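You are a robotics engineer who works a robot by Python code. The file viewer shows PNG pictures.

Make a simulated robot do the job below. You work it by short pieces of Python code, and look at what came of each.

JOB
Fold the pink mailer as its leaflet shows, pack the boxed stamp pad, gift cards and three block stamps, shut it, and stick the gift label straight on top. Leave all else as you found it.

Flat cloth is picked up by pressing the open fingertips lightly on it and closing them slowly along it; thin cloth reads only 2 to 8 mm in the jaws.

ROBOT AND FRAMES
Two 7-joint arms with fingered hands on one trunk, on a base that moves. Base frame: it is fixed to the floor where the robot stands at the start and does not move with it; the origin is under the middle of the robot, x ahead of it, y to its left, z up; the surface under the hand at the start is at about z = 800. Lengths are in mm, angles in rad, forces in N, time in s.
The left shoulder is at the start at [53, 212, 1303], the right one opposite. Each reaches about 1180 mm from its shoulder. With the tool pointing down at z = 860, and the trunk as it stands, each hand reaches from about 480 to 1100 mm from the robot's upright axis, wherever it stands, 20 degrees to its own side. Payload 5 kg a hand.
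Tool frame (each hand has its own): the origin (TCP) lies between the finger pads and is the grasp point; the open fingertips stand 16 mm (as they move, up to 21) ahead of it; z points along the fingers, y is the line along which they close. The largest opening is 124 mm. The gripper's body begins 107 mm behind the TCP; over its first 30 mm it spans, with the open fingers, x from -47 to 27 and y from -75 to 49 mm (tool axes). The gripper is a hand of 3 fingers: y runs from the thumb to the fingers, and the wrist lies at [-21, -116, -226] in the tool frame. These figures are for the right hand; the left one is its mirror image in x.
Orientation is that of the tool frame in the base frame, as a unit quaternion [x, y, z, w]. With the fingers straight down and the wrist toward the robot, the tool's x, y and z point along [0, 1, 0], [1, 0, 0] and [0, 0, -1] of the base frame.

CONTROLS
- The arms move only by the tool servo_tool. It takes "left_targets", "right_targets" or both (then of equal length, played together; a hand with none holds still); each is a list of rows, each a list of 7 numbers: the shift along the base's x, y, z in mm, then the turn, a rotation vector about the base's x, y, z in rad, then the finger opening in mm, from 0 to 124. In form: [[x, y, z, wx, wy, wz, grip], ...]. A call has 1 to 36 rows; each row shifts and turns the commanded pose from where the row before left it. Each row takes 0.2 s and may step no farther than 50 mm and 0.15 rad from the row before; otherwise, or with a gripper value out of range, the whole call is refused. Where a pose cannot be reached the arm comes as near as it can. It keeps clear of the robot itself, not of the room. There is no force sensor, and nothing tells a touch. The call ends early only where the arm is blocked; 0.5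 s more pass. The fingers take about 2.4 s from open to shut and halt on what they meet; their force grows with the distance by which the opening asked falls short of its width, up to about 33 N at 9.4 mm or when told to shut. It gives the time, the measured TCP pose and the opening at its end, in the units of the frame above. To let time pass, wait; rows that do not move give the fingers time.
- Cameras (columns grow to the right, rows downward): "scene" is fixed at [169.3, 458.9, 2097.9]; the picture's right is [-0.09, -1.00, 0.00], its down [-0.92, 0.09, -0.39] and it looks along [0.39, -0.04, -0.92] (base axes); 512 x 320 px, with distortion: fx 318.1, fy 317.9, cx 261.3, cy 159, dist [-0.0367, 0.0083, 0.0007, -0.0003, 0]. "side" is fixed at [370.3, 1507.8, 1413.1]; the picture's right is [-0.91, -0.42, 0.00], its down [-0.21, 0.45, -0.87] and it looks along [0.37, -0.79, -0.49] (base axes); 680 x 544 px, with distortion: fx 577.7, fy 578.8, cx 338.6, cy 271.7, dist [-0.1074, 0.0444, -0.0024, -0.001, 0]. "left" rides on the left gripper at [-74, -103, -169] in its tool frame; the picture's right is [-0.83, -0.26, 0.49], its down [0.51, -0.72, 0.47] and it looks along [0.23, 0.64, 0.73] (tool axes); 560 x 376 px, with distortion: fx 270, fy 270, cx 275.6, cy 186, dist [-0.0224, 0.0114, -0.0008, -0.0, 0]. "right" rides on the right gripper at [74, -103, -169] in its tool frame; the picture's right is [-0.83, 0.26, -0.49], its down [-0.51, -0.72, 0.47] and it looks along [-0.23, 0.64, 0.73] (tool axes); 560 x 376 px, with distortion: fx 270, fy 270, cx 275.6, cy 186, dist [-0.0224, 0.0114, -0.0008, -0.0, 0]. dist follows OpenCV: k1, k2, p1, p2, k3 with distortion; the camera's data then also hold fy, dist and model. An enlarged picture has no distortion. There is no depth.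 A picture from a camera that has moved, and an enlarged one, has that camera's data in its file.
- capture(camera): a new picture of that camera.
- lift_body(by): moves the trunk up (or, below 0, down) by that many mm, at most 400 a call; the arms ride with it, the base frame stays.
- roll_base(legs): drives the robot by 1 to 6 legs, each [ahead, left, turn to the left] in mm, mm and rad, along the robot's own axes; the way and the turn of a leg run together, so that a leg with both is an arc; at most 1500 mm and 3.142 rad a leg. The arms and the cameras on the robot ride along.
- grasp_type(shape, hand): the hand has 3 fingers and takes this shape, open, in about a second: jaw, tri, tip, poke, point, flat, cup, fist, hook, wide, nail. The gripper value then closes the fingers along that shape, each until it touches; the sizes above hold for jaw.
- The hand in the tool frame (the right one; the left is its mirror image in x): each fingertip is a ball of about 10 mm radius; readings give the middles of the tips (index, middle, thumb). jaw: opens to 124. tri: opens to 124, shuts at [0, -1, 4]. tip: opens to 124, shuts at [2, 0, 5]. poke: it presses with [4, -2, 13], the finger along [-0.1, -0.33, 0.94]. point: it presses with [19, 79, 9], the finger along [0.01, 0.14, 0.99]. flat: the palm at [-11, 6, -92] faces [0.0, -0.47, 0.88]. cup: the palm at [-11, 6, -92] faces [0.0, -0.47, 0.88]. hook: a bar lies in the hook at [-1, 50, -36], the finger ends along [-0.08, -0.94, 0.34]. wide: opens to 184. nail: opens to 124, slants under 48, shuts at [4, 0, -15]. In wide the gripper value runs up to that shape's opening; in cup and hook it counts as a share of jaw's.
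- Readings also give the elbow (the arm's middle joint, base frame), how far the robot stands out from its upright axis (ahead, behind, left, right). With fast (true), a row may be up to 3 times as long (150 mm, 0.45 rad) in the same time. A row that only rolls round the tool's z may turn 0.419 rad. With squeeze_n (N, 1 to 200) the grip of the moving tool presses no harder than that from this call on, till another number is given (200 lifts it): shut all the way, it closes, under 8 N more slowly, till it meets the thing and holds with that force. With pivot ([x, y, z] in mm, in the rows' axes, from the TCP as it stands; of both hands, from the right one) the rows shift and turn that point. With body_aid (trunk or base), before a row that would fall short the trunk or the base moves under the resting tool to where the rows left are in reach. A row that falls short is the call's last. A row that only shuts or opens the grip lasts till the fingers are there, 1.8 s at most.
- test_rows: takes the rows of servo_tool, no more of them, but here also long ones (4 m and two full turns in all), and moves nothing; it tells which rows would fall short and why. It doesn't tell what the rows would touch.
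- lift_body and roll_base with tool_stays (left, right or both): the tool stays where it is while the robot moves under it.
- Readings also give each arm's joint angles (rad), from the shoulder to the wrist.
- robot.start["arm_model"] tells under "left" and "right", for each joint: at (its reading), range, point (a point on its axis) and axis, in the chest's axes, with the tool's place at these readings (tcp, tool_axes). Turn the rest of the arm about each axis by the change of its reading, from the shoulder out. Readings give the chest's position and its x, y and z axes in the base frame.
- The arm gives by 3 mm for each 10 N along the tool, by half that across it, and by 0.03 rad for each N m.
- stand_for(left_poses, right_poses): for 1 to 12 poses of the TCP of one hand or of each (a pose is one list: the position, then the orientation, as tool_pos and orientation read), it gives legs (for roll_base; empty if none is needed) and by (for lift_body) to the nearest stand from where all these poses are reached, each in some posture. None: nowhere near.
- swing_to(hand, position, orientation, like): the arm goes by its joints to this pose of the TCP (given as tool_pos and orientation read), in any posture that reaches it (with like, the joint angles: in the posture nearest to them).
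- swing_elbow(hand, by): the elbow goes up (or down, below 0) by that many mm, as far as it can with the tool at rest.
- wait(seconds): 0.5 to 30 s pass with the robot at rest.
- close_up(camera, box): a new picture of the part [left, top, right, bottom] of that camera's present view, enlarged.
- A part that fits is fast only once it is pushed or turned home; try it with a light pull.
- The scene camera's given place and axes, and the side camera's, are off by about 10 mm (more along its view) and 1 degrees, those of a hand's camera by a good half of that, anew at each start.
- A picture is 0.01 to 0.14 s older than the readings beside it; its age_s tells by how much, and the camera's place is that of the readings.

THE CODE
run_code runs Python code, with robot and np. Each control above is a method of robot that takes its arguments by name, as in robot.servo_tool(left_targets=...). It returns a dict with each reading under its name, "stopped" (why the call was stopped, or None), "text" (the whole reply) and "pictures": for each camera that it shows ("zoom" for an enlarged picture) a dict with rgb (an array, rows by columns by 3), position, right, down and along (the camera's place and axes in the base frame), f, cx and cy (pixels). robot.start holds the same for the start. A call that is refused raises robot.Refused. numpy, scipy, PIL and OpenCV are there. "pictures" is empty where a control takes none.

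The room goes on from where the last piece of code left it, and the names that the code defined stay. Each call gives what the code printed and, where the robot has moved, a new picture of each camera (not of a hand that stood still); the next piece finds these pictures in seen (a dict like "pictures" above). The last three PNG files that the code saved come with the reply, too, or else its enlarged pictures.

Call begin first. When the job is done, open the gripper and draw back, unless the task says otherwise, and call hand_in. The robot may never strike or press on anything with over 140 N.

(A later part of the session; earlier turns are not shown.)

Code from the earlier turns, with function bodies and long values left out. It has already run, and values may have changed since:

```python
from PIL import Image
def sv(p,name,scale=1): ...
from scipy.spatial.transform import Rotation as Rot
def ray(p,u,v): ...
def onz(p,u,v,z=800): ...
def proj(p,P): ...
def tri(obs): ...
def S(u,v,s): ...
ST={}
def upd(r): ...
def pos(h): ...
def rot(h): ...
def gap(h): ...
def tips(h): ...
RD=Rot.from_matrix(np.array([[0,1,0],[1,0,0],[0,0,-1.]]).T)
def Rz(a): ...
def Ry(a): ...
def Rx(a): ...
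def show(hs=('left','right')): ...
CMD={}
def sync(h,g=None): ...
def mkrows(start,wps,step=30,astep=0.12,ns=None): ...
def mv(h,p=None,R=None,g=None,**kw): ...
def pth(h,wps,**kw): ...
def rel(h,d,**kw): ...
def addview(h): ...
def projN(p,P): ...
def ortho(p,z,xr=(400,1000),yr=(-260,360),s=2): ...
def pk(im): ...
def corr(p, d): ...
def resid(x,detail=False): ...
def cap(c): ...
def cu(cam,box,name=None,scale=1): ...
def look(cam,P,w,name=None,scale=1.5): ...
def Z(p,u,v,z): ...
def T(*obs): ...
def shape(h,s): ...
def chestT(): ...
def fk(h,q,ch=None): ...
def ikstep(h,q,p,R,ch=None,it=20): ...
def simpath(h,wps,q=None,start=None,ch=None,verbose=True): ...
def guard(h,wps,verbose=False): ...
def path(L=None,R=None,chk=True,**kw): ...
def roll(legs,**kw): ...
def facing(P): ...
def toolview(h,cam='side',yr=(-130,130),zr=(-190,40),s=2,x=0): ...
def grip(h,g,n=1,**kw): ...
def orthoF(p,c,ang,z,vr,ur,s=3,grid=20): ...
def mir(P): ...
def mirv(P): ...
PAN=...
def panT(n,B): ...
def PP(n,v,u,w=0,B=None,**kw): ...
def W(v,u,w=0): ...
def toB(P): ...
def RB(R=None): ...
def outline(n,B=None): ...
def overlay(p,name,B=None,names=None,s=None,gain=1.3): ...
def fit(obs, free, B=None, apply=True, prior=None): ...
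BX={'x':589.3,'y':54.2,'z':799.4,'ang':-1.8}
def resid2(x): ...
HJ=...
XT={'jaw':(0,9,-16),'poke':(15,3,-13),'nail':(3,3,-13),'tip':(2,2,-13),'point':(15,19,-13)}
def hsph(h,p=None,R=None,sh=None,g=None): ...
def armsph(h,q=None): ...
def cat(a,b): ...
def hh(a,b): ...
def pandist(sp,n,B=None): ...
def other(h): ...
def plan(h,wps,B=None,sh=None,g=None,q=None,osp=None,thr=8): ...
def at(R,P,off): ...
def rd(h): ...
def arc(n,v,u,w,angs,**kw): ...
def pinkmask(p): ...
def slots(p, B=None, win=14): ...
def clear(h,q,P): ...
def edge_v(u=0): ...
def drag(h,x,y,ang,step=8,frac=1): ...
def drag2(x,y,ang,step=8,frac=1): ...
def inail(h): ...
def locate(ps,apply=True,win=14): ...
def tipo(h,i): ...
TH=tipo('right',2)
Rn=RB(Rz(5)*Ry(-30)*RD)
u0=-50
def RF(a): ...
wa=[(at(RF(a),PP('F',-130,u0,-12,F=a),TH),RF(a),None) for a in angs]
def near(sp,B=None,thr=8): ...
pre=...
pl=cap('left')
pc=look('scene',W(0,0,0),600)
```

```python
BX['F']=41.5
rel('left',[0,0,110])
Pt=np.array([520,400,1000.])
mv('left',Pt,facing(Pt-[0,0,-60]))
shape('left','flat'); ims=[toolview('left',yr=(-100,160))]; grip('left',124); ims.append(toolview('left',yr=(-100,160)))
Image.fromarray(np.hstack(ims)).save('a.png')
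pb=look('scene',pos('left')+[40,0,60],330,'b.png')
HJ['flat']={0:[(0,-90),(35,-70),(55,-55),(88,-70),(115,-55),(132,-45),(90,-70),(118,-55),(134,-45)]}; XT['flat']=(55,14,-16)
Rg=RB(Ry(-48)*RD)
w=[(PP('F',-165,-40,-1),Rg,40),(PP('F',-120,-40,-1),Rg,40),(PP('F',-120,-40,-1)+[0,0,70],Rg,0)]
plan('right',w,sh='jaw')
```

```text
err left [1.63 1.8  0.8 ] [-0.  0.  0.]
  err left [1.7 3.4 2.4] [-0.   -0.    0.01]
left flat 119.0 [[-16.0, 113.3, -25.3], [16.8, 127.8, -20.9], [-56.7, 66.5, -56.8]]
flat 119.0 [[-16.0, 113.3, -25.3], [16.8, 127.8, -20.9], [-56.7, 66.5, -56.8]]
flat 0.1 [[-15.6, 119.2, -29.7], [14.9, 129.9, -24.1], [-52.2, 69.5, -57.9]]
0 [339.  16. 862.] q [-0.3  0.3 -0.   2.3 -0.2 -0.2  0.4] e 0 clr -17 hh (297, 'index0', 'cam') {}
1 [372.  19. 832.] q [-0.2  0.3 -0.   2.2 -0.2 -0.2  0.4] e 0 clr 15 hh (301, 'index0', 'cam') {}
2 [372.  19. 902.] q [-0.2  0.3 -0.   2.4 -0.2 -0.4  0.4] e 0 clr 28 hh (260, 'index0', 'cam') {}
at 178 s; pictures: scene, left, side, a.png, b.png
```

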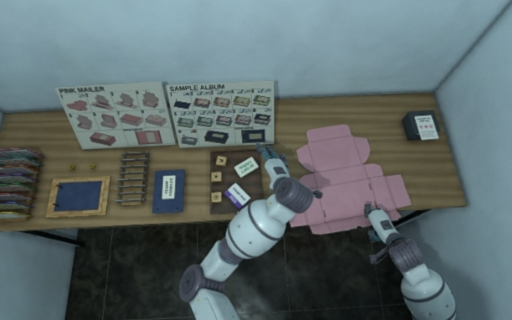

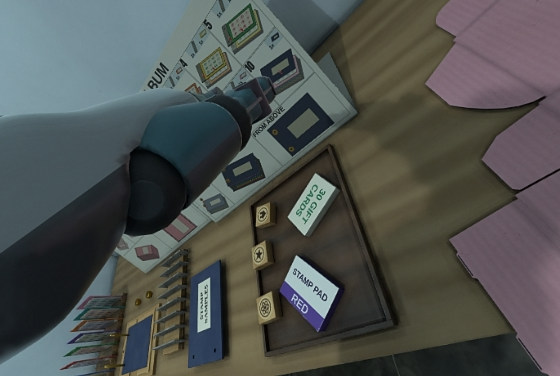

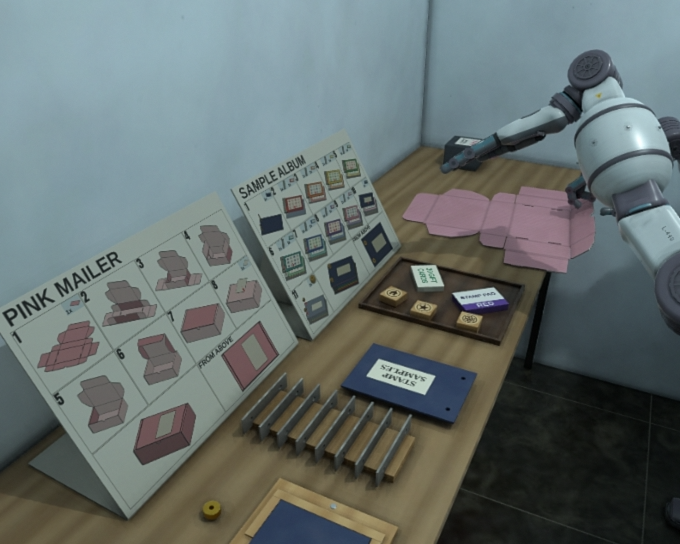

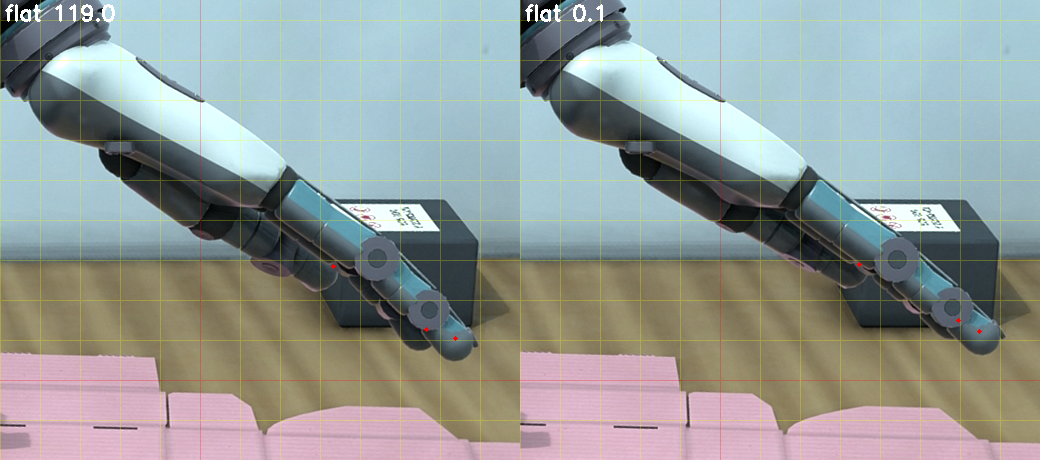

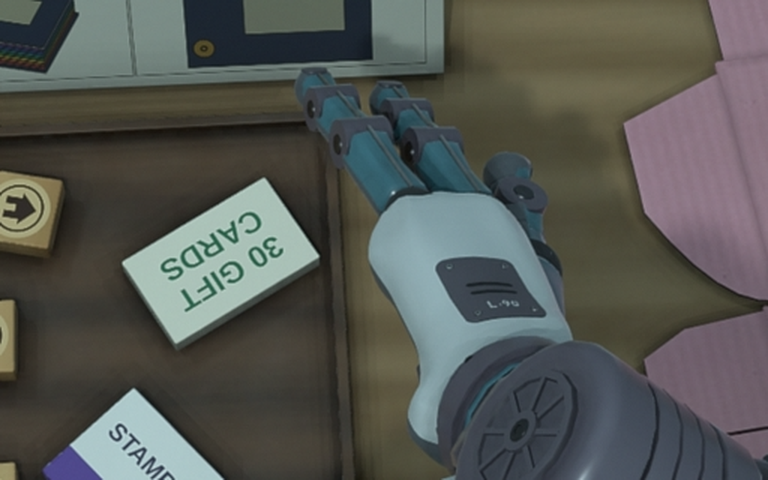

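```python
HJ['flat']={0:[(5,-84),(42,-62),(68,-57),(78,-58),(102,-41),(117,-28),(88,-60),(114,-36),(129,-23)]}; XT['flat']=(53,16,-15)
FM={'left':np.array([15,129.5,-23.5]),'right':np.array([-15,129.5,-23.5])}
RH=RB(Rz(-80)*RD)
osp=hsph('left',W(-5,20,17),RH,'jaw',50)
angs=[42,60,75,90,105,120]
for yaw in(0,20):
    def RF(a): return RB(Rz(yaw)*Ry(np.interp(a,[42,120],[-8,10]))*RD)
    wa=[(at(RF(a),PP('F',-128,-5 if 0 else -26,-12,F=a),FM['right']),RF(a),None) for a in angs]
    plan('right',[(wa[0][0]+[-20,0,-5],wa[0][1])]+wa,B=[dict(BX,F=a) for a in [42]+angs],sh='flat',osp=osp)
```

```text
0 [212.  36. 783.] q [-0.3  0.5 -0.1  2.5 -0.  -1.   0.4] e 0 clr -7 hh (115, 'mid2', 'index1') {}
1 [232.  36. 788.] q [-0.2  0.5 -0.2  2.5  0.  -1.1  0.4] e 0 clr 17 hh (95, 'mid2', 'index1') {'F': (1.2, 'mid2')}
2 [240.  36. 811.] q [-0.1  0.6 -0.2  2.5  0.1 -1.2  0.6] e 13 clr 77 hh (84, 'mid2', 'index1') {'F': (1.2, 'mid2')}
3 [250.  37. 827.] q [ 0.   0.6 -0.3  2.5  0.2 -1.4  0.6] e 16 clr 69 hh (71, 'mid2', 'index1') {'F': (1.1, 'mid2')}
4 [262.  38. 839.] q [ 0.1  0.6 -0.2  2.5  0.2 -1.5  0.5] e 11 clr 91 hh (58, 'mid2', 'index0') {'F': (1.0, 'mid2')}
5 [276.  40. 849.] q [ 0.2  0.6 -0.2  2.5  0.3 -1.6  0.5] e 0 clr 96 hh (43, 'mid2', 'index0') {'F': (0.9, 'mid2')}
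6 [290.  41. 854.] q [ 0.3  0.6 -0.3  2.5  0.4 -1.7  0.5] e 0 clr 105 hh (29, 'mid2', 'index0') {'F': (0.8, 'mid2')}
0 [218.  -8. 783.] q [-0.3  0.8 -0.   2.4  0.4 -0.8  0.2] e 0 clr 12 hh (115, 'mid2', 'index1') {}
1 [238.  -8. 788.] q [-0.3  0.8 -0.   2.4  0.5 -0.8  0.2] e 0 clr 9 hh (95, 'mid2', 'index1') {'F': (1.2, 'mid2')}
2 [247.  -8. 811.] q [-0.2  0.8 -0.   2.5  0.5 -1.   0.2] e 0 clr -1 hh (84, 'mid2', 'index1') {'F': (1.1, 'mid2')}
3 [257.  -7. 827.] q [-0.1  0.8 -0.1  2.5  0.6 -1.1  0.3] e 0 clr -7 hh (71, 'mid2', 'index1') {'F': (1.1, 'mid2')}
4 [269.  -7. 839.] q [ 0.1  0.9 -0.1  2.5  0.6 -1.2  0.3] e 0 clr -9 hh (58, 'mid2', 'index0') {'F': (1.0, 'mid2')}
5 [283.  -6. 849.] q [ 0.2  0.9 -0.2  2.4  0.7 -1.3  0.3] e 0 clr -7 hh (43, 'mid2', 'index0') {'F': (0.9, 'mid2')}
6 [297.  -5. 854.] q [ 0.3  0.8 -0.2  2.4  0.7 -1.4  0.3] e 0 clr -1 hh (29, 'mid2', 'index0') {'F': (0.8, 'mid2')}
at 178 s; pictures: none, as the robot has not moved
```

```python
mv('right',CMD['right'][0]+[-5,0,35])
shape('right','jaw'); grip('right',45)
Rg=RB(Ry(-37)*RD)
G=PP('F',-126,-38,-1)-Rg.apply([0,0,4])
w=[(G+Rg.apply([0,0,-35]),Rg,45),(G,Rg,45)]
plan('right',w); pth('right',w)
print(grip('right',0,squeeze_n=15),ST['right_fingertips']); rd('right')
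pc=look('scene',W(0,0,0),600); locate([pc]); 
drag('right',545,75,-1.8,step=10)
pc=look('scene',W(0,0,0),600); locate([pc],win=25); locate([pc]); overlay(pc,'b.png'); rd('right')
```

```text
right jaw 116.3 [[8.2, 67.3, 5.2], [-16.8, 67.6, 4.6], [0.5, -71.2, 2.7]]
0 [344.  19. 867.] q [-0.2  0.4 -0.   2.4 -0.1 -0.6  0.4] e 0 clr 24 hh (278, 'index0', 'cam') {}
1 [365.  21. 839.] q [-0.1  0.4 -0.1  2.3 -0.1 -0.5  0.4] e 0 clr 40 hh (287, 'index0', 'cam') {}
0.2 [[7.9, 5.2, 4.0], [-15.3, 6.4, 5.1], [-0.4, -12.6, 3.5]]
[365.   20.8 838.9] [364.8  22.1 838.7] [-0.003, 0.002, 0.002] [[7.9, 5.2, 4.0], [-15.3, 6.4, 5.1], [-0.4, -12.6, 3.5]] 0.2
box [474.63  67.32   5.21] n 3 res [ 0.  -0.1  0.1  0.  -0.1  0.1]
  err right [2.68 0.1  1.8 ] [ 0.   -0.01 -0.  ]
box [546.38  71.07  -3.69] n 3 res [-0.1 -0.4  0.   0.3  0.   0.1]
box [546.37  71.09  -3.61] n 3 res [-0.1 -0.3  0.   0.2  0.   0.1]
[430.5  42.2 838.9] [433.2  42.3 840.7] [0.0, -0.006, -0.003] [[7.9, 5.2, 4.0], [-15.9, 5.0, 5.7], [-0.4, -12.6, 3.5]] 0.0
at 189 s; pictures: scene, right, side, b.png
```

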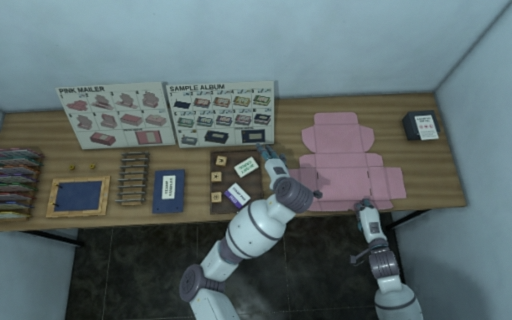

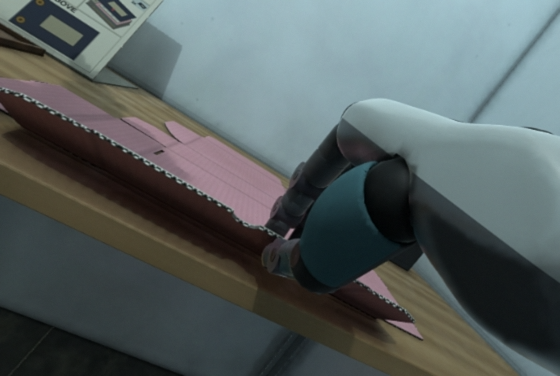

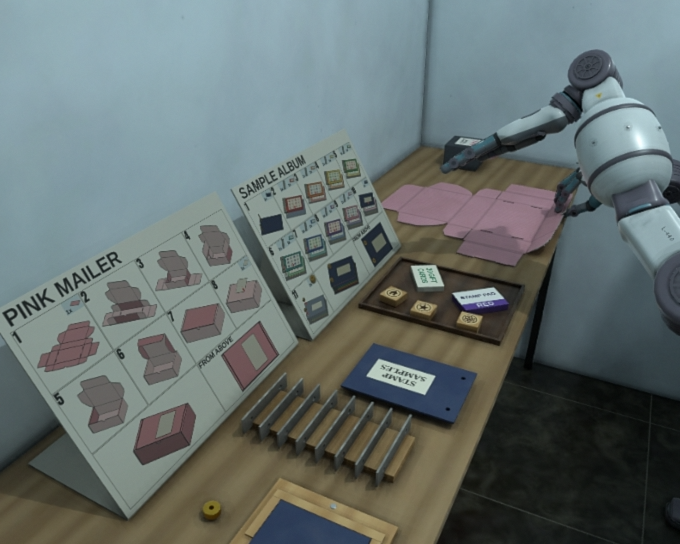

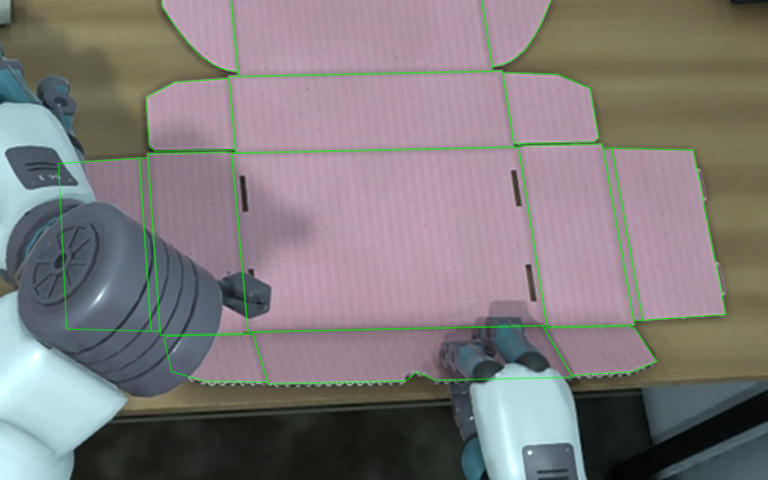

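```python
sc=cap('scene'); sd=cap('side')
print(T((sc,275,81),(sd,345,130)),Z(sd,400,247,800),Z(sd,312,340,800),T((sc,166,84),(sd,231,186)))
for k,a in {'trayBR':(401,258),'trayFR':(523,285),'trayFL':(498,343),'trayBL':(359,305)}.items(): print(k,Z(sd,*a,812))
LB=Z(sd,400,247,800); LT=T((sc,275,81),(sd,345,130))[0]
def leafd(sp):
    # distance to the slanted leaflet faces (y beyond their right end)
    a=LB[[0,2]]; b=LT[[0,2]]; P=sp[0]; Q=np.c_[P[:,0]-0.031*(P[:,1]-LB[1]),P[:,2]]
    t=np.clip((Q-a)@(b-a)/((b-a)@(b-a)),0,1); d=np.linalg.norm(Q-a-t[:,None]*(b-a),axis=1)
    d=np.hypot(d,np.maximum(LB[1]-5-P[:,1],0))-sp[1]; return round(float(d.min())),sp[2][d.argmin()]
def plan(h,wps,B=None,sh=None,g=None,q=None,osp=None,thr=8):
    osp=osp or cat(hsph(other(h)),armsph(other(h))); g=CMD[h][2] if g is None else g
    q=np.array(ST[h+'_joint angles'] if q is None else q); R=CMD[h][1]
    for i,w in enumerate(wps):
        R=w[1] if w[1] is not None else R
        if len(w)>2 and w[2] is not None: g=w[2]
        o=simpath(h,[(w[0],R)],q=q,verbose=False); q,P,e=o[-1]; e=max(a[2] for a in o)
        sp=hsph(h,w[0],R,sh,g); c=clear(h,q,P); al=cat(sp,armsph(h,q)); k=min(c,key=c.get); ld=leafd(al); hd=hh(al,osp)
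        print(i,np.round(w[0]),'q',np.round(q[3:],1),f'e{e:.0f}' if e>1 else '',f'{k} {c[k]:.0f}' if c[k]<60 else '',f'leaf {ld}' if ld[0]<60 else '',f'hh {hd}' if hd[0]<60 else '',near(sp,B[i] if isinstance(B,list) else B,thr))
    return q
FI={'left':np.array([-16,118,-28.5]),'right':np.array([16,118,-28.5])}
B0=dict(BX); BX.update(x=520,y=60,ang=8)
angs=[8,20,40,60,80,100,120]
def RLd(a): return RB(Rx(0)*Ry(-a*0.35)*Rz(-90)*Ry(-15)*RD)
def lidpt(a):
    return PP('lid',np.interp(a,[0,90],[204,195]),126,-13,B=dict(BX,B=a))
wa=[(at(RLd(a),lidpt(a),FI['left']),RLd(a)) for a in angs]
plan('left',[(wa[0][0]+[0,70,60],wa[0][1])]+wa,B=[dict(BX,B=a) for a in [0]+angs],osp=hsph('right',[0,-300,0]))
BX.update(B0)
```

```text
(array([ 908.65,  337.62, 1057.77]), array([0.2, 0.2])) [759.77 349.27 800.  ] [776.16 764.82 800.  ] (array([ 925.35,  759.71, 1067.35]), array([0.1, 0.1]))
trayBR [731.6  421.91 812.  ]
trayFR [461.4  426.17 812.  ]
trayFL [466.9  649.58 812.  ]
trayBL [738.98 639.14 812.  ]
0 [708. 391. 810.] q [ 0.9  1.6 -1.3 -1.4]     {}
1 [708. 321. 750.] q [ 0.8  1.6 -1.2 -1.5]   leaf (45, 'palm')  {'fL': (-12.0, 'mid1'), 'table': (-3.3, 'mid2')}
2 [707. 321. 778.] q [ 0.9  1.5 -1.2 -1.4]     {'fL': (-11.5, 'mid1')}
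3 [694. 319. 821.] q [ 1.2  1.5 -1.1 -1.3]     {'fL': (-10.7, 'index1')}
4 [669. 316. 854.] q [ 1.4  1.4 -1.  -1.3]     {'fL': (-11.1, 'index1')}
5 [636. 311. 876.] q [ 1.6  1.3 -0.9 -1.2]     {'fL': (-8.6, 'index1')}
6 [599. 306. 885.] q [ 1.8  1.2 -0.8 -1.2]     {'fL': (-5.8, 'index1')}
7 [562. 301. 881.] q [ 1.9  1.1 -0.7 -1.2]     {'fL': (-2.6, 'index1')}
at 189 s; pictures: none, as the robot has not moved
```

```python
drag('right',520,60,6,step=10)
pc=look('scene',W(0,0,0),600); locate([pc],win=25); locate([pc])
GR0=(CMD['right'][0].copy(),CMD['right'][1])
def tiltpose(a):
    ax=Rz(BX['ang']).apply([0,1,0]); Rr=Rot.from_rotvec(ax*np.radians(a)); c=W(347,0,0)
    return (c+Rr.apply(GR0[0]-c),Rr*GR0[1])
def RLd(a): return RB(Ry(-a*0.35)*Rz(-90)*Ry(-17)*RD)
P0_=at(RLd(0),W(204,205,11),FI['left'])
w=[(P0_+[0,10,90],RLd(0)),(P0_,RLd(0))]
plan('left',w); plan('right',[tiltpose(6),tiltpose(13)])
pth('left',w[:1])
pth('right',[tiltpose(6),tiltpose(13)],step=10); rd('right')
pth('left',w[1:]); rd('left'); print(tips('left'))
pa=look('side',W(150,120,20),420,'a.png'); pb=cap('left'); sv(pb,'b.png',1.7)
```

```text
err right [1.09 0.14 2.4 ] [-0. -0. -0.]
box [521.49  53.56   2.7 ] n 4 res [-0.1 -0.4  0.  -0.1  0.1  0.2 -0.   0.2]
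box [521.49  53.62   2.71] n 4 res [-0.1 -0.3  0.1 -0.1  0.1  0.2 -0.1  0.2]
0 [727. 383. 841.] q [ 0.7  1.6 -1.4 -1.5]   leaf (59, 'wrist')  {}
1 [727. 373. 751.] q [ 0.2  1.6 -1.4 -1.8] e2  leaf (14, 'wrist')  {'table': (1.5, 'mid2')}
0 [417.  12. 887.] q [ 2.3  0.1 -0.8  0.4]     {}
1 [431.  13. 941.] q [ 2.4  0.2 -1.1  0.5]     {}
  err left [1.09 2.52 2.05] [-0.01  0.   -0.  ]
[430.7  13.1 941.4] [431.9  14.5 941.9] [-0.004, 0.001, 0.002] [[8.3, 6.8, 5.0], [-17.0, 3.9, 3.4], [-0.4, -12.6, 3.5]] 0.0
  err left [ 2.39  4.72 11.55] [-0.  0. -0.]
[726.6 373.2 751.2] [729.  377.9 762.8] [-0.002, 0.005, -0.002] [[-15.6, 119.2, -29.7], [14.2, 130.1, -22.9], [-52.2, 69.5, -57.9]] 0.1
[[718.54 272.14 826.36]
 [748.86 261.1  822.93]
 [679.48 326.22 838.85]]
at 199 s; pictures: scene, right, left, side, a.png, b.png
```

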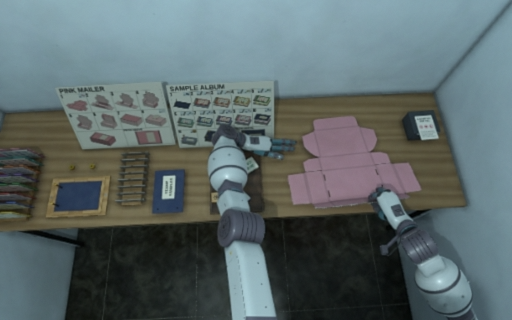

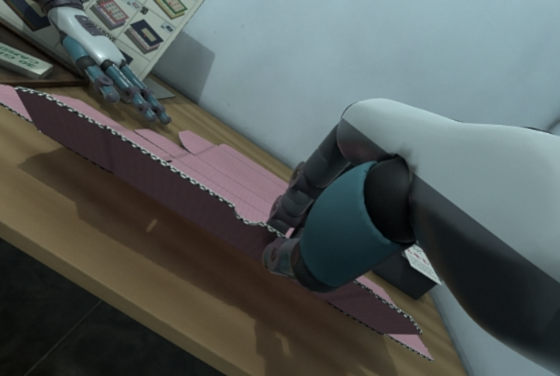

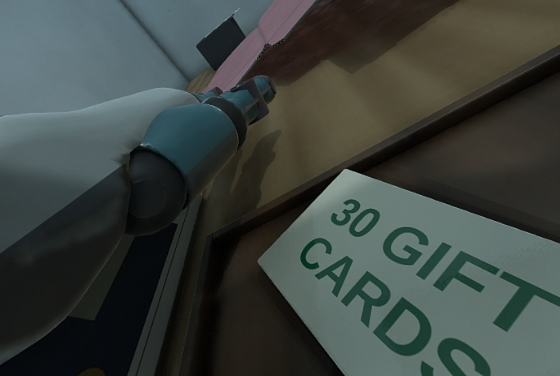

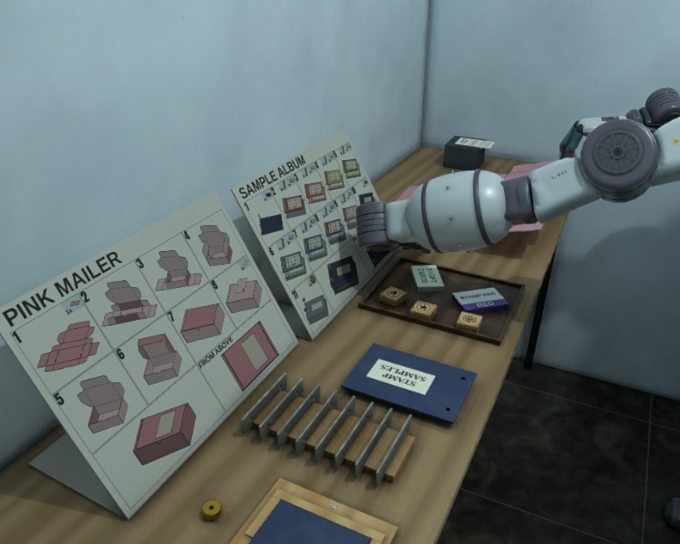

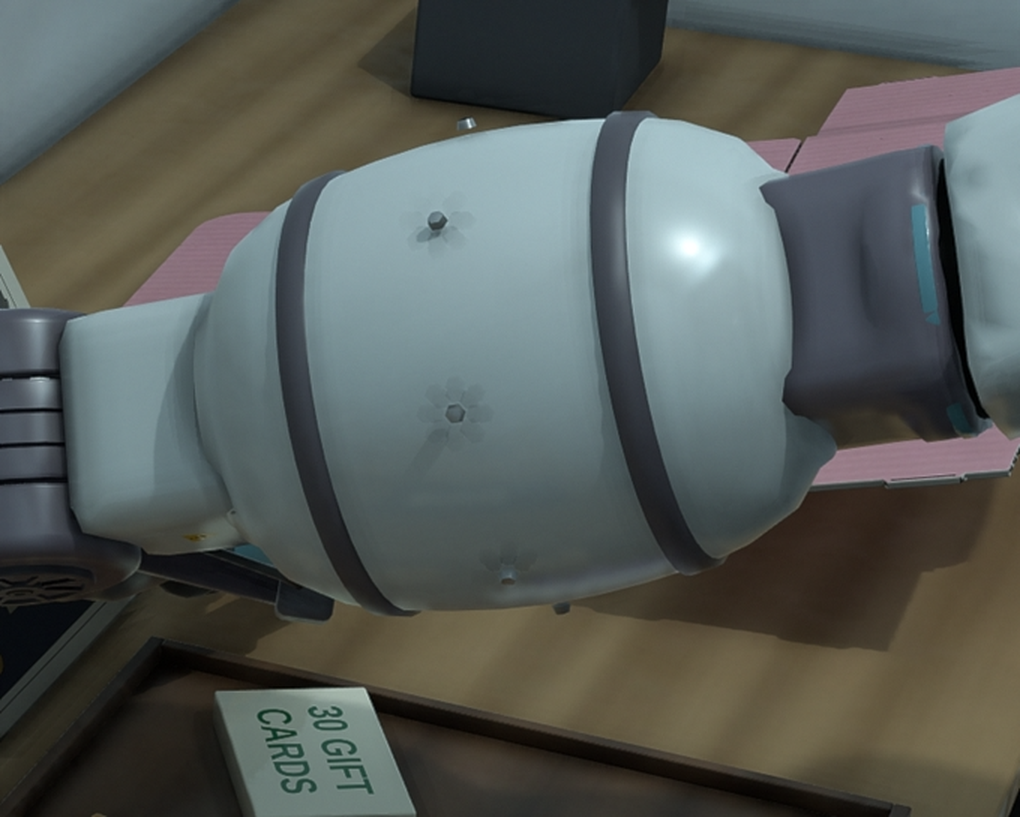

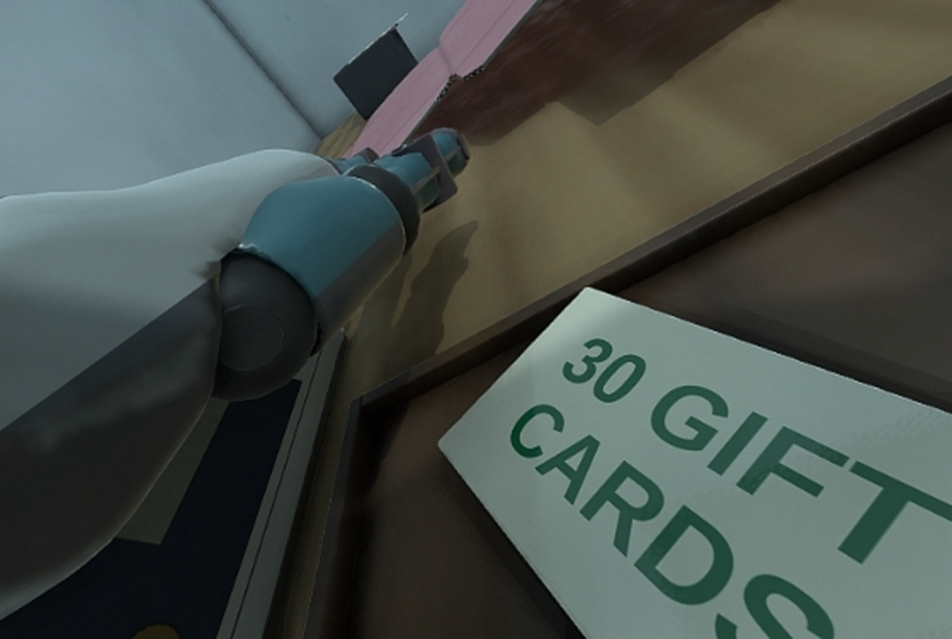

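```python
sync('left')
path(L=[(CMD['left'][0]+[-38,-8,-3],RLd(0))],R=[(CMD['right'][0]+[-20,0,0],None)],step=10); BX['x']-=20
GR0=(GR0[0]+[-20,0,0],GR0[1])
print(tips('left'))
pa=look('left',W(200,150,25),200,'a.png'); pb=look('scene',W(150,60,20),480,'b.png',2)
```

```text
Traceback (most recent call last):
  File "code43", line 3, in <module>
    path(L=[(CMD['left'][0]+[-38,-8,-3],RLd(0))],R=[(CMD['right'][0]+[-20,0,0],None)],step=10); BX['x']-=20
    ~~~~^^^^^^^^^^^^^^^^^^^^^^^^^^^^^^^^^^^^^^^^^^^^^^^^^^^^^^^^^^^^^^^^^^^^^^^^^^^^^^^^^^^^^^
RuntimeError: guard left unreachable 25.985190553090444
at 199 s; pictures: none, as the robot has not moved
```

```python
show(); path(L=[(CMD['left'][0]+[-38,-8,-3],RLd(0))],R=[(CMD['right'][0]+[-20,0,0],None)],test=True)
o=simpath('left',[(CMD['left'][0]+[-38,-8,-3],RLd(0))]); print([(a[0],a[2]) for a in o])
```

```text
left p [729.  377.9 762.8] y [ 0.05 -0.95  0.29] z [ 0.01 -0.29 -0.96] gap 0.1 flat elb [ 336.9  502.5 1118.2] q [ 1.47  0.15 -0.56  0.14  1.57 -1.4  -1.87]
right p [433.   14.  942.9] y [0.91 0.11 0.41] z [ 0.4   0.08 -0.91] gap 0.0 jaw elb [-101.4 -245.9  906.3] q [ 0.27  0.61 -0.13  2.4   0.24 -1.11  0.47]
t 198.7 out [948.0, 260.0, 412.0, 573.0] base [-155.1, 235.7, 0.001] chest [-120.4, 235.9, 1309.8]
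every row is in reach
left fingertips at the last pose, as now bent (base frame): [[678.0, 263.0, 822.0], [710.0, 251.0, 819.0], [639.0, 317.0, 834.0]]
right fingertips at the last pose, as now bent (base frame): [[418.0, 23.0, 940.0], [419.0, 0.0, 939.0], [401.0, 13.0, 934.0]]
left -> [691.  369.9 759.8] q [ 1.46  0.15 -0.58  0.14  1.58 -1.44 -1.87] elb [ 334.  500. 1111.] wr [735. 552. 929.] err 26.0
[(array([ 1.46,  0.15, -0.55,  0.14,  1.55, -1.42, -1.87]), np.float64(13.02454316363717)), (array([ 1.46,  0.15, -0.58,  0.14,  1.58, -1.44, -1.87]), np.float64(25.985190553090444))]
at 199 s; pictures: scene, side
```

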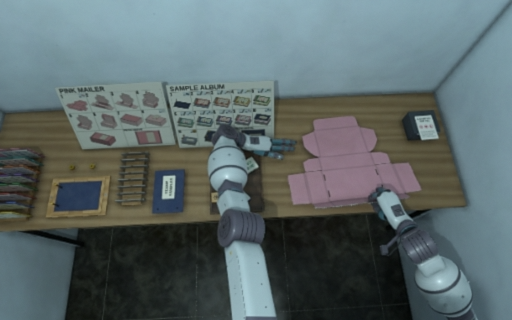

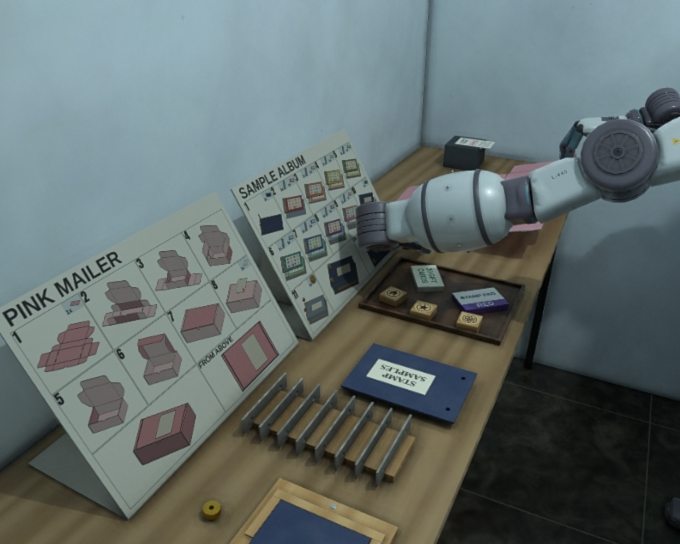

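```python
path(L=[(CMD['left'][0]+[-38,-8,-3],RLd(0))],R=[(CMD['right'][0]+[-20,0,0],None)],step=10,chk=False); BX['x']-=20
GR0=(GR0[0]+[-20,0,0],GR0[1])
print(tips('left')); show()
pa=look('left',W(200,150,25),200,'a.png'); pb=look('scene',W(150,60,20),480,'b.png',2)
```

```text
err left [-2.7 -0.3  0.2] [ 0.01 -0.    0.  ]
[[677.8  263.31 822.65]
 [708.17 252.38 819.3 ]
 [638.52 317.16 835.36]]
left p [688.3 369.6 760. ] y [ 0.05 -0.96  0.29] z [ 0.01 -0.29 -0.96] gap 0.1 flat elb [ 266.3  575.9 1023.1] q [ 1.23  0.31 -0.59  0.73  1.58 -1.36 -1.57]
right p [411.9  14.4 942.2] y [0.91 0.12 0.41] z [ 0.4   0.08 -0.91] gap 0.0 jaw elb [-119.1 -253.2  910.1] q [ 0.23  0.62 -0.11  2.44  0.24 -1.1   0.48]
t 200.2 out [899.0, 260.0, 440.0, 576.0] base [-155.1, 235.6, 0.001] chest [-119.5, 236.3, 1309.6]
at 200 s; pictures: scene, right, left, side, a.png, b.png
```

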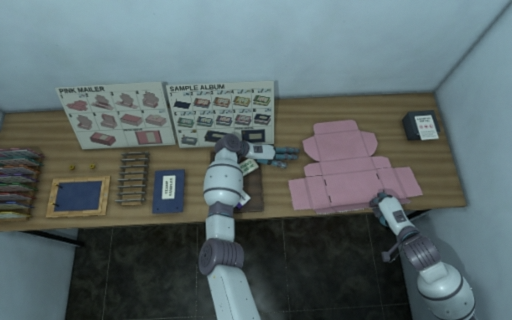

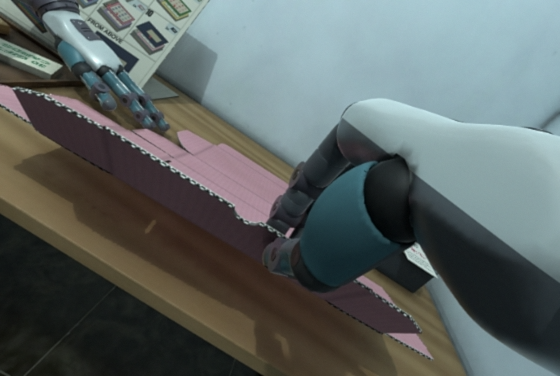

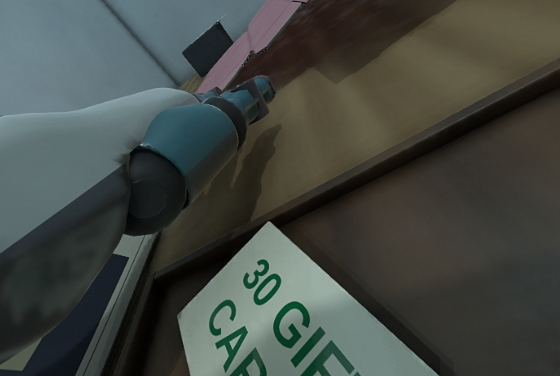

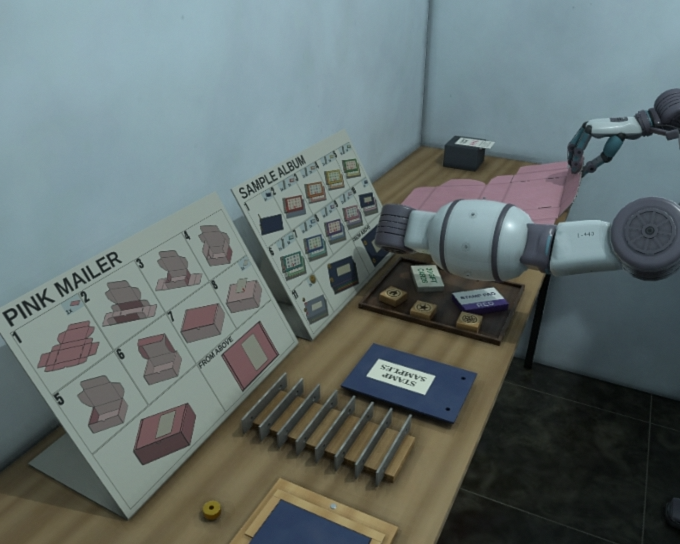

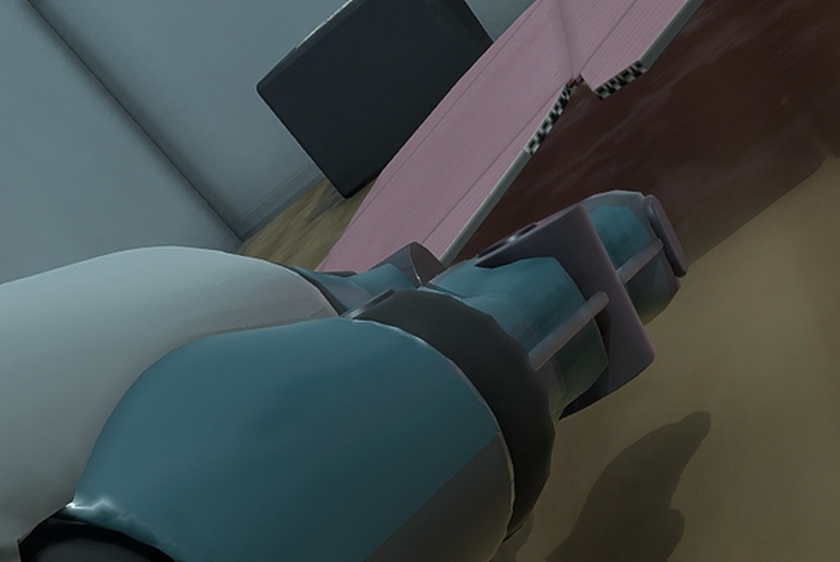

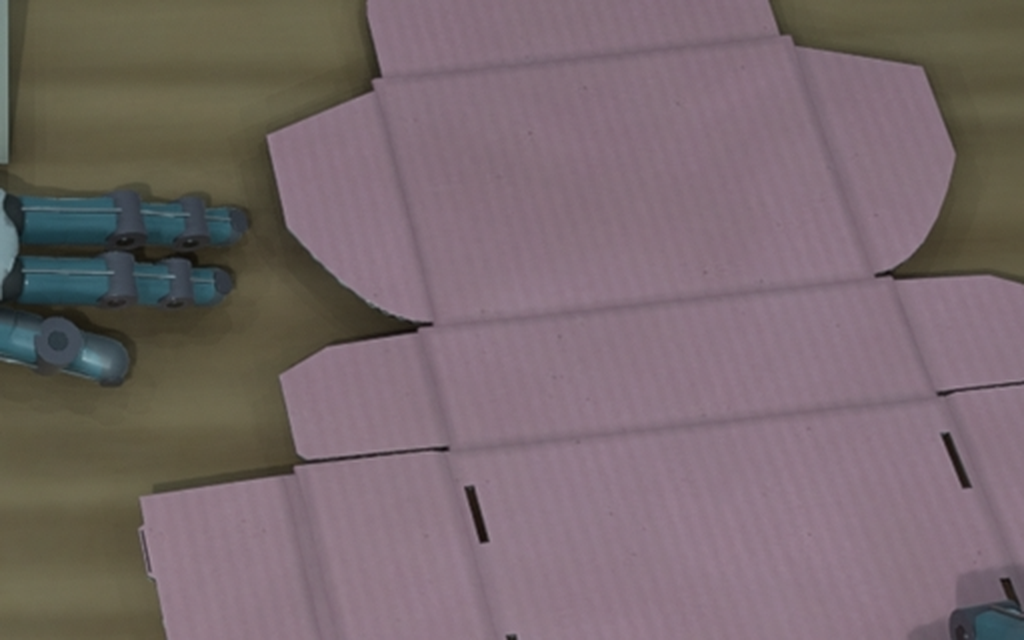

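```python
print(T((pa,578,80),(pb,432,324)),T((pa,597,93),(pb,327,347)),T((pa,643,62),(pb,280,378)))
Bt=dict(BX,ry=13,z=880)
x=fit([(pa,578,80,'lid',143,105),(pb,432,324,'lid',143,105),(pa,597,93,'eBL',137,158),(pb,327,347,'eBL',137,158),(pa,643,62,'eBL',124,182),(pb,280,378,'eBL',124,182),(pb,287,228,'fL',205,163),(pb,268,134,'fL',258.5,163),(pb,923,67,'fR',258.5,-163),(pb,955,156,'fR',205,-163),(pb,373,79,'lid',286,105),(pb,791,36,'lid',286,-105),(pb,470,486,'base',54.5,109),(pb,945,433,'base',54.5,-109),(pb,141,496,'iL',68.3,256.3)],['x','y','z','ang','rx','ry','B','lid'],B=Bt,apply=False)
Bt.update(dict(zip(['x','y','z','ang','rx','ry','B','lid'],x)))
for v,u in((181,150),(205,163),(215,163),(215,125),(258,163)): print(v,u,PP('fL',v,u,-2,B=Bt))
```

```text
(array([642.  , 162.15, 834.62]), array([1., 1.])) (array([634.54, 213.15, 837.3 ]), array([0.3, 0.3])) (array([620.67, 237.49, 840.41]), array([0.3, 0.3]))
{'x': 506.4, 'y': 51.5, 'z': 869.1, 'ang': 1.8, 'rx': 0.3, 'ry': 13.6, 'B': -0.8, 'lid': 5.4} res [-1.4 -0.7  1.4  0.9  0.1  0.5 -0.7  0.8  0.1  0.3  0.  -0.5  0.5  0.  -0.1  1.  -0.6  0.2 -0.1  0.5  0.4 -0.5  0.1 -0.8 -0.  -0.2 -0.5 -0.  -0.2 -0.2]
181 150 [677.63 207.19 827.61]
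205 163 [700.91 220.94 823.92]
215 163 [710.79 221.26 822.36]
215 125 [711.97 183.28 822.15]
258 163 [753.24 222.62 815.64]
at 200 s; pictures: none, as the robot has not moved
```

```python
BX.update(x=505,y=51.5,ang=1.9)
w=[tiltpose(19)]; plan('right',w); pth('right',w,step=10)
def RLd(a): return RB(Ry(-a*0.35)*Rz(-90)*Ry(-17)*RD)
mv('left',at(RLd(0),W(185,185,12.5),FI['left']),RLd(0),chk=False); print(tips('left'))
mv('left',at(RLd(0),W(185,140,12.5),FI['left']),RLd(0),step=8,chk=False); print(tips('left'))
pa=look('left',W(200,150,25),200,'a.png'); pb=look('scene',W(150,60,20),480,'b.png',2)
```

```text
0 [428.  13. 988.] q [ 2.4  0.4 -1.4  0.5]     {}
[[683.02 239.79 815.38]
 [713.25 228.48 812.06]
 [644.4  294.17 827.88]]
  err left [-3.38 -0.14 -0.45] [ 0.   -0.    0.01]
[[682.75 196.46 815.35]
 [713.02 185.22 812.09]
 [643.99 250.76 827.79]]
at 204 s; pictures: scene, right, left, side, a.png, b.png
```

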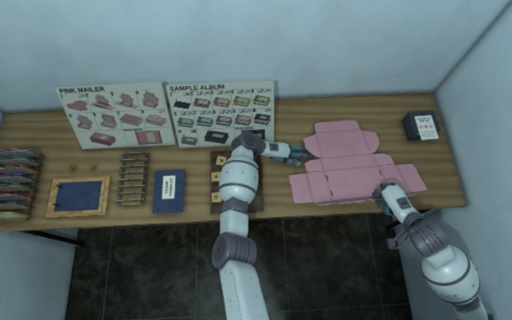

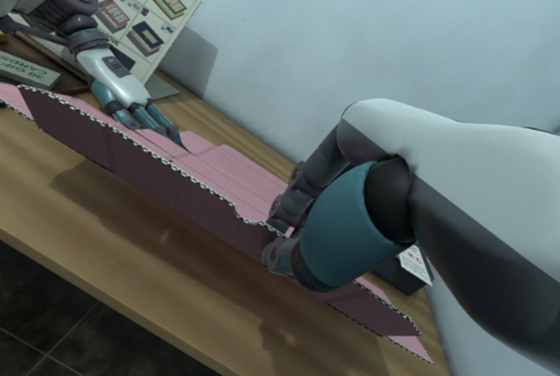

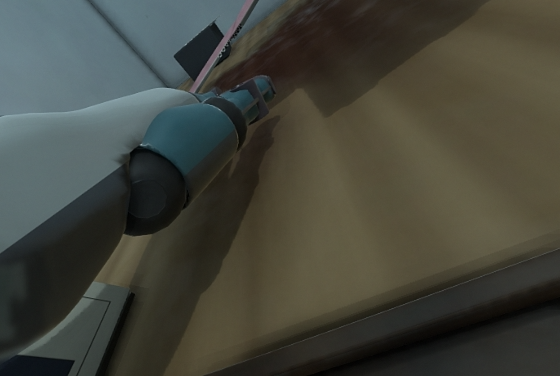

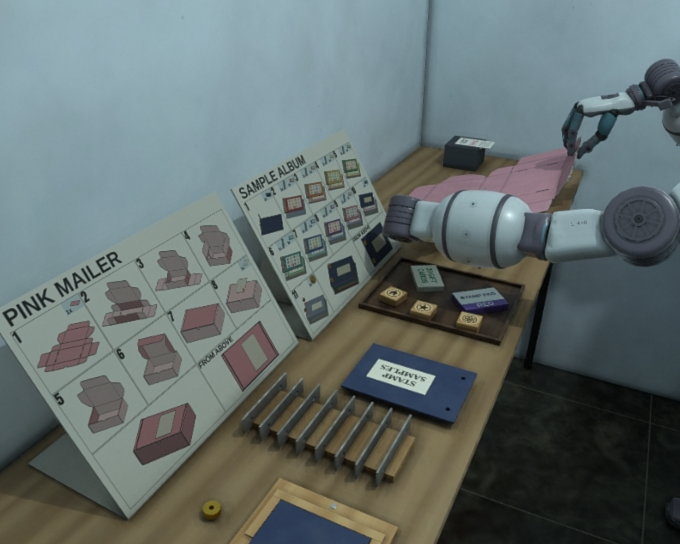

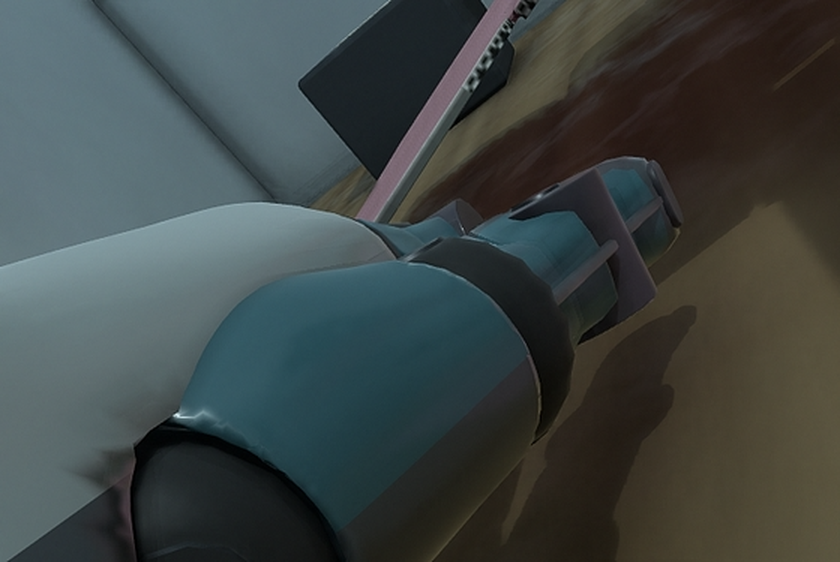

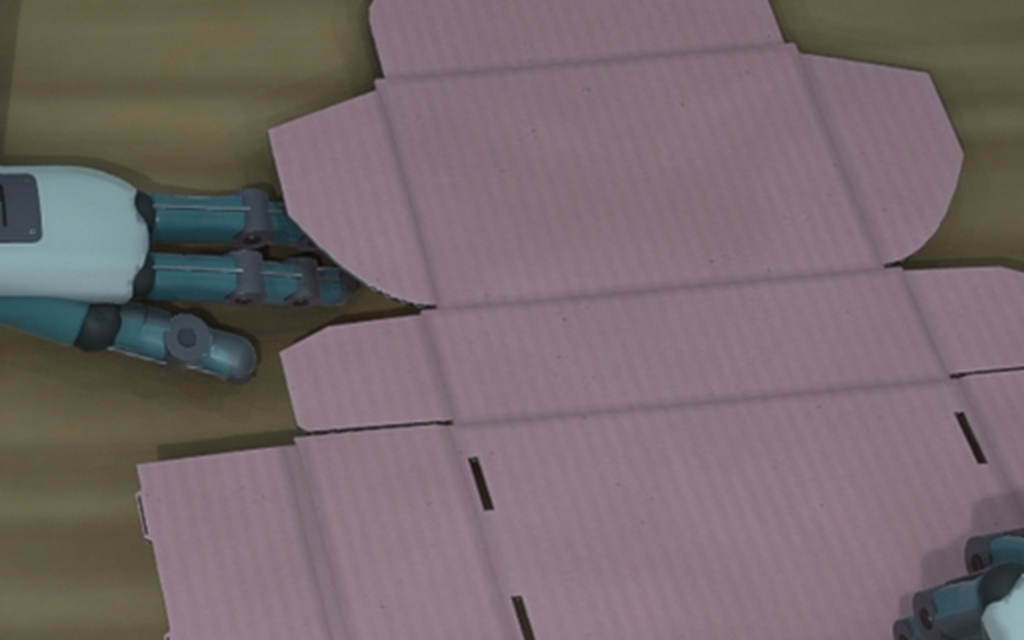

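```python
mv('left',at(RLd(0),W(209,130,14),FI['left']),RLd(0),step=6); print(tips('left'))
pth('right',[tiltpose(10),tiltpose(3),tiltpose(0.7)],step=10); rd('right')
grip('right',45,squeeze_n=200)
rel('right',CMD['right'][1].apply([0,0,-40]),step=10)
pb=look('scene',W(100,0,20),600,'b.png',2); pa=cap('right')
```

```text
err left [-4.1  -0.44 -2.75] [ 0. -0.  0.]
[[705.99 186.89 814.36]
 [736.2  175.53 811.03]
 [667.48 241.32 826.96]]
[391.1  12.2 844.6] [393.1  13.5 844.8] [-0.0, -0.004, -0.004] [[7.0, 6.9, 4.9], [-16.0, 2.8, 4.4], [1.2, -12.4, 3.1]] 0.2
at 212 s; pictures: scene, right, left, side, b.png
```

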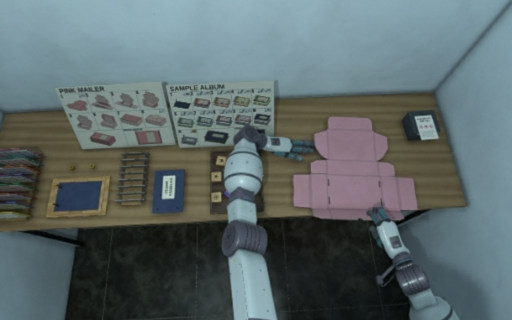

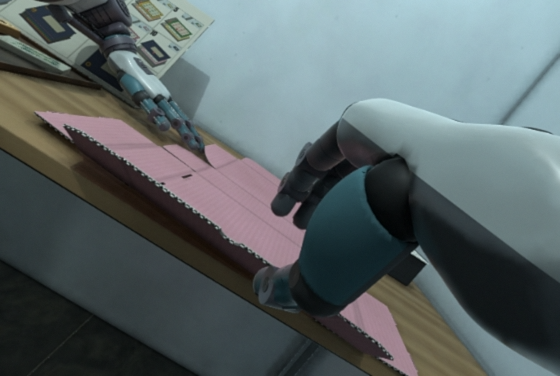

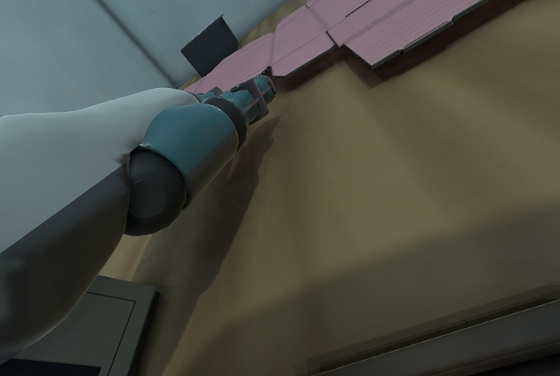

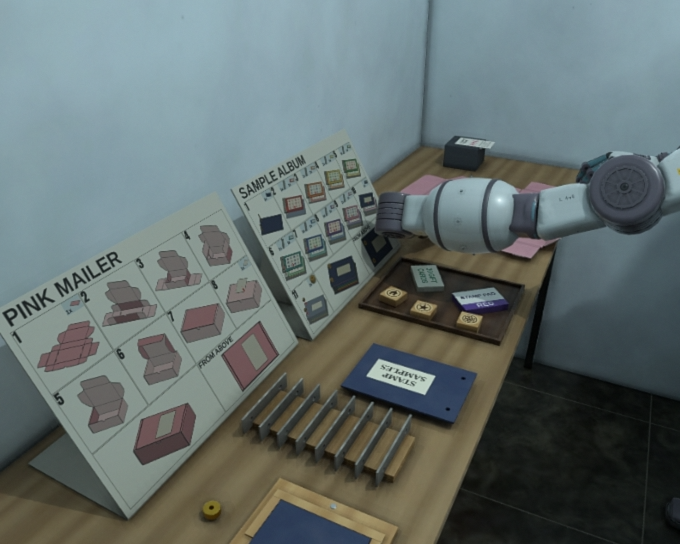

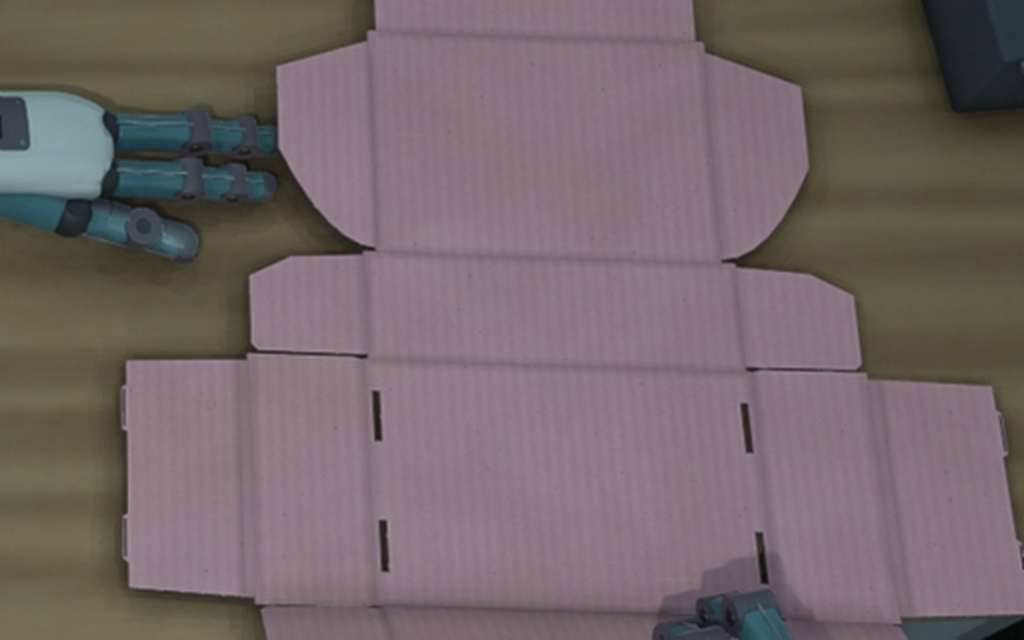

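```python
Bt=dict(BX,ry=-3,rx=3,z=815,ang=-6)
pl=cap('left'); pl['s']=1; pa['s']=1
fr=['x','y','z','ang','rx','ry']
x=fit([(pb,376,248,'lid',143,105),(pb,250,273,'eBL',124,182),(pb,277,147,'fL',205,163),(pb,276,67,'fL',258.5,163),(pb,801,86,'fR',258.5,-163),(pb,809,168,'fR',205,-163),(pb,367,31,'lid',286,105),(pb,703,43,'lid',286,-105),(pb,377,391,'base',54.5,109),(pb,744,404,'base',54.5,-109),(pb,127,361,'iL',68.3,256.3),(pb,128,587,'iL',-68.3,256.3),(pb,992,386,'iR',68.3,-256.3),(pl,371,66,'iL',68.3,256.3),(pa,35,113,'iL',-68.3,256.3)],fr,B=Bt,apply=False)
Bt.update(dict(zip(fr,x)))
for v,u in((181,150),(205,163),(258,163)): print(v,u,PP('fL',v,u,-2,B=Bt))
print(tips('left'))
pc=look('right',tips('left')[1],150,'a.png')
```

```text
{'x': 506.4, 'y': 32.9, 'z': 804.3, 'ang': -6.6, 'rx': 1.0, 'ry': -2.1} res [ 0.6 -0.4  0.2 -0.1  0.8  1.4  0.   1.6 -0.5  0.8  0.3 -0.6  0.4  1.   0.1  0.5 -0.3 -1.9  0.7 -2.4  0.1 -2.2  0.  -0.9 -0.6  0.1 -1.6 -1.6 -3.2  1.1]
181 150 [703.34 161.07 811.66]
205 163 [728.65 171.22 812.77]
258 163 [781.27 165.12 814.7 ]
[[706.23 186.94 814.43]
 [737.28 175.59 810.84]
 [667.57 241.26 827.08]]
at 212 s; pictures: a.png
```

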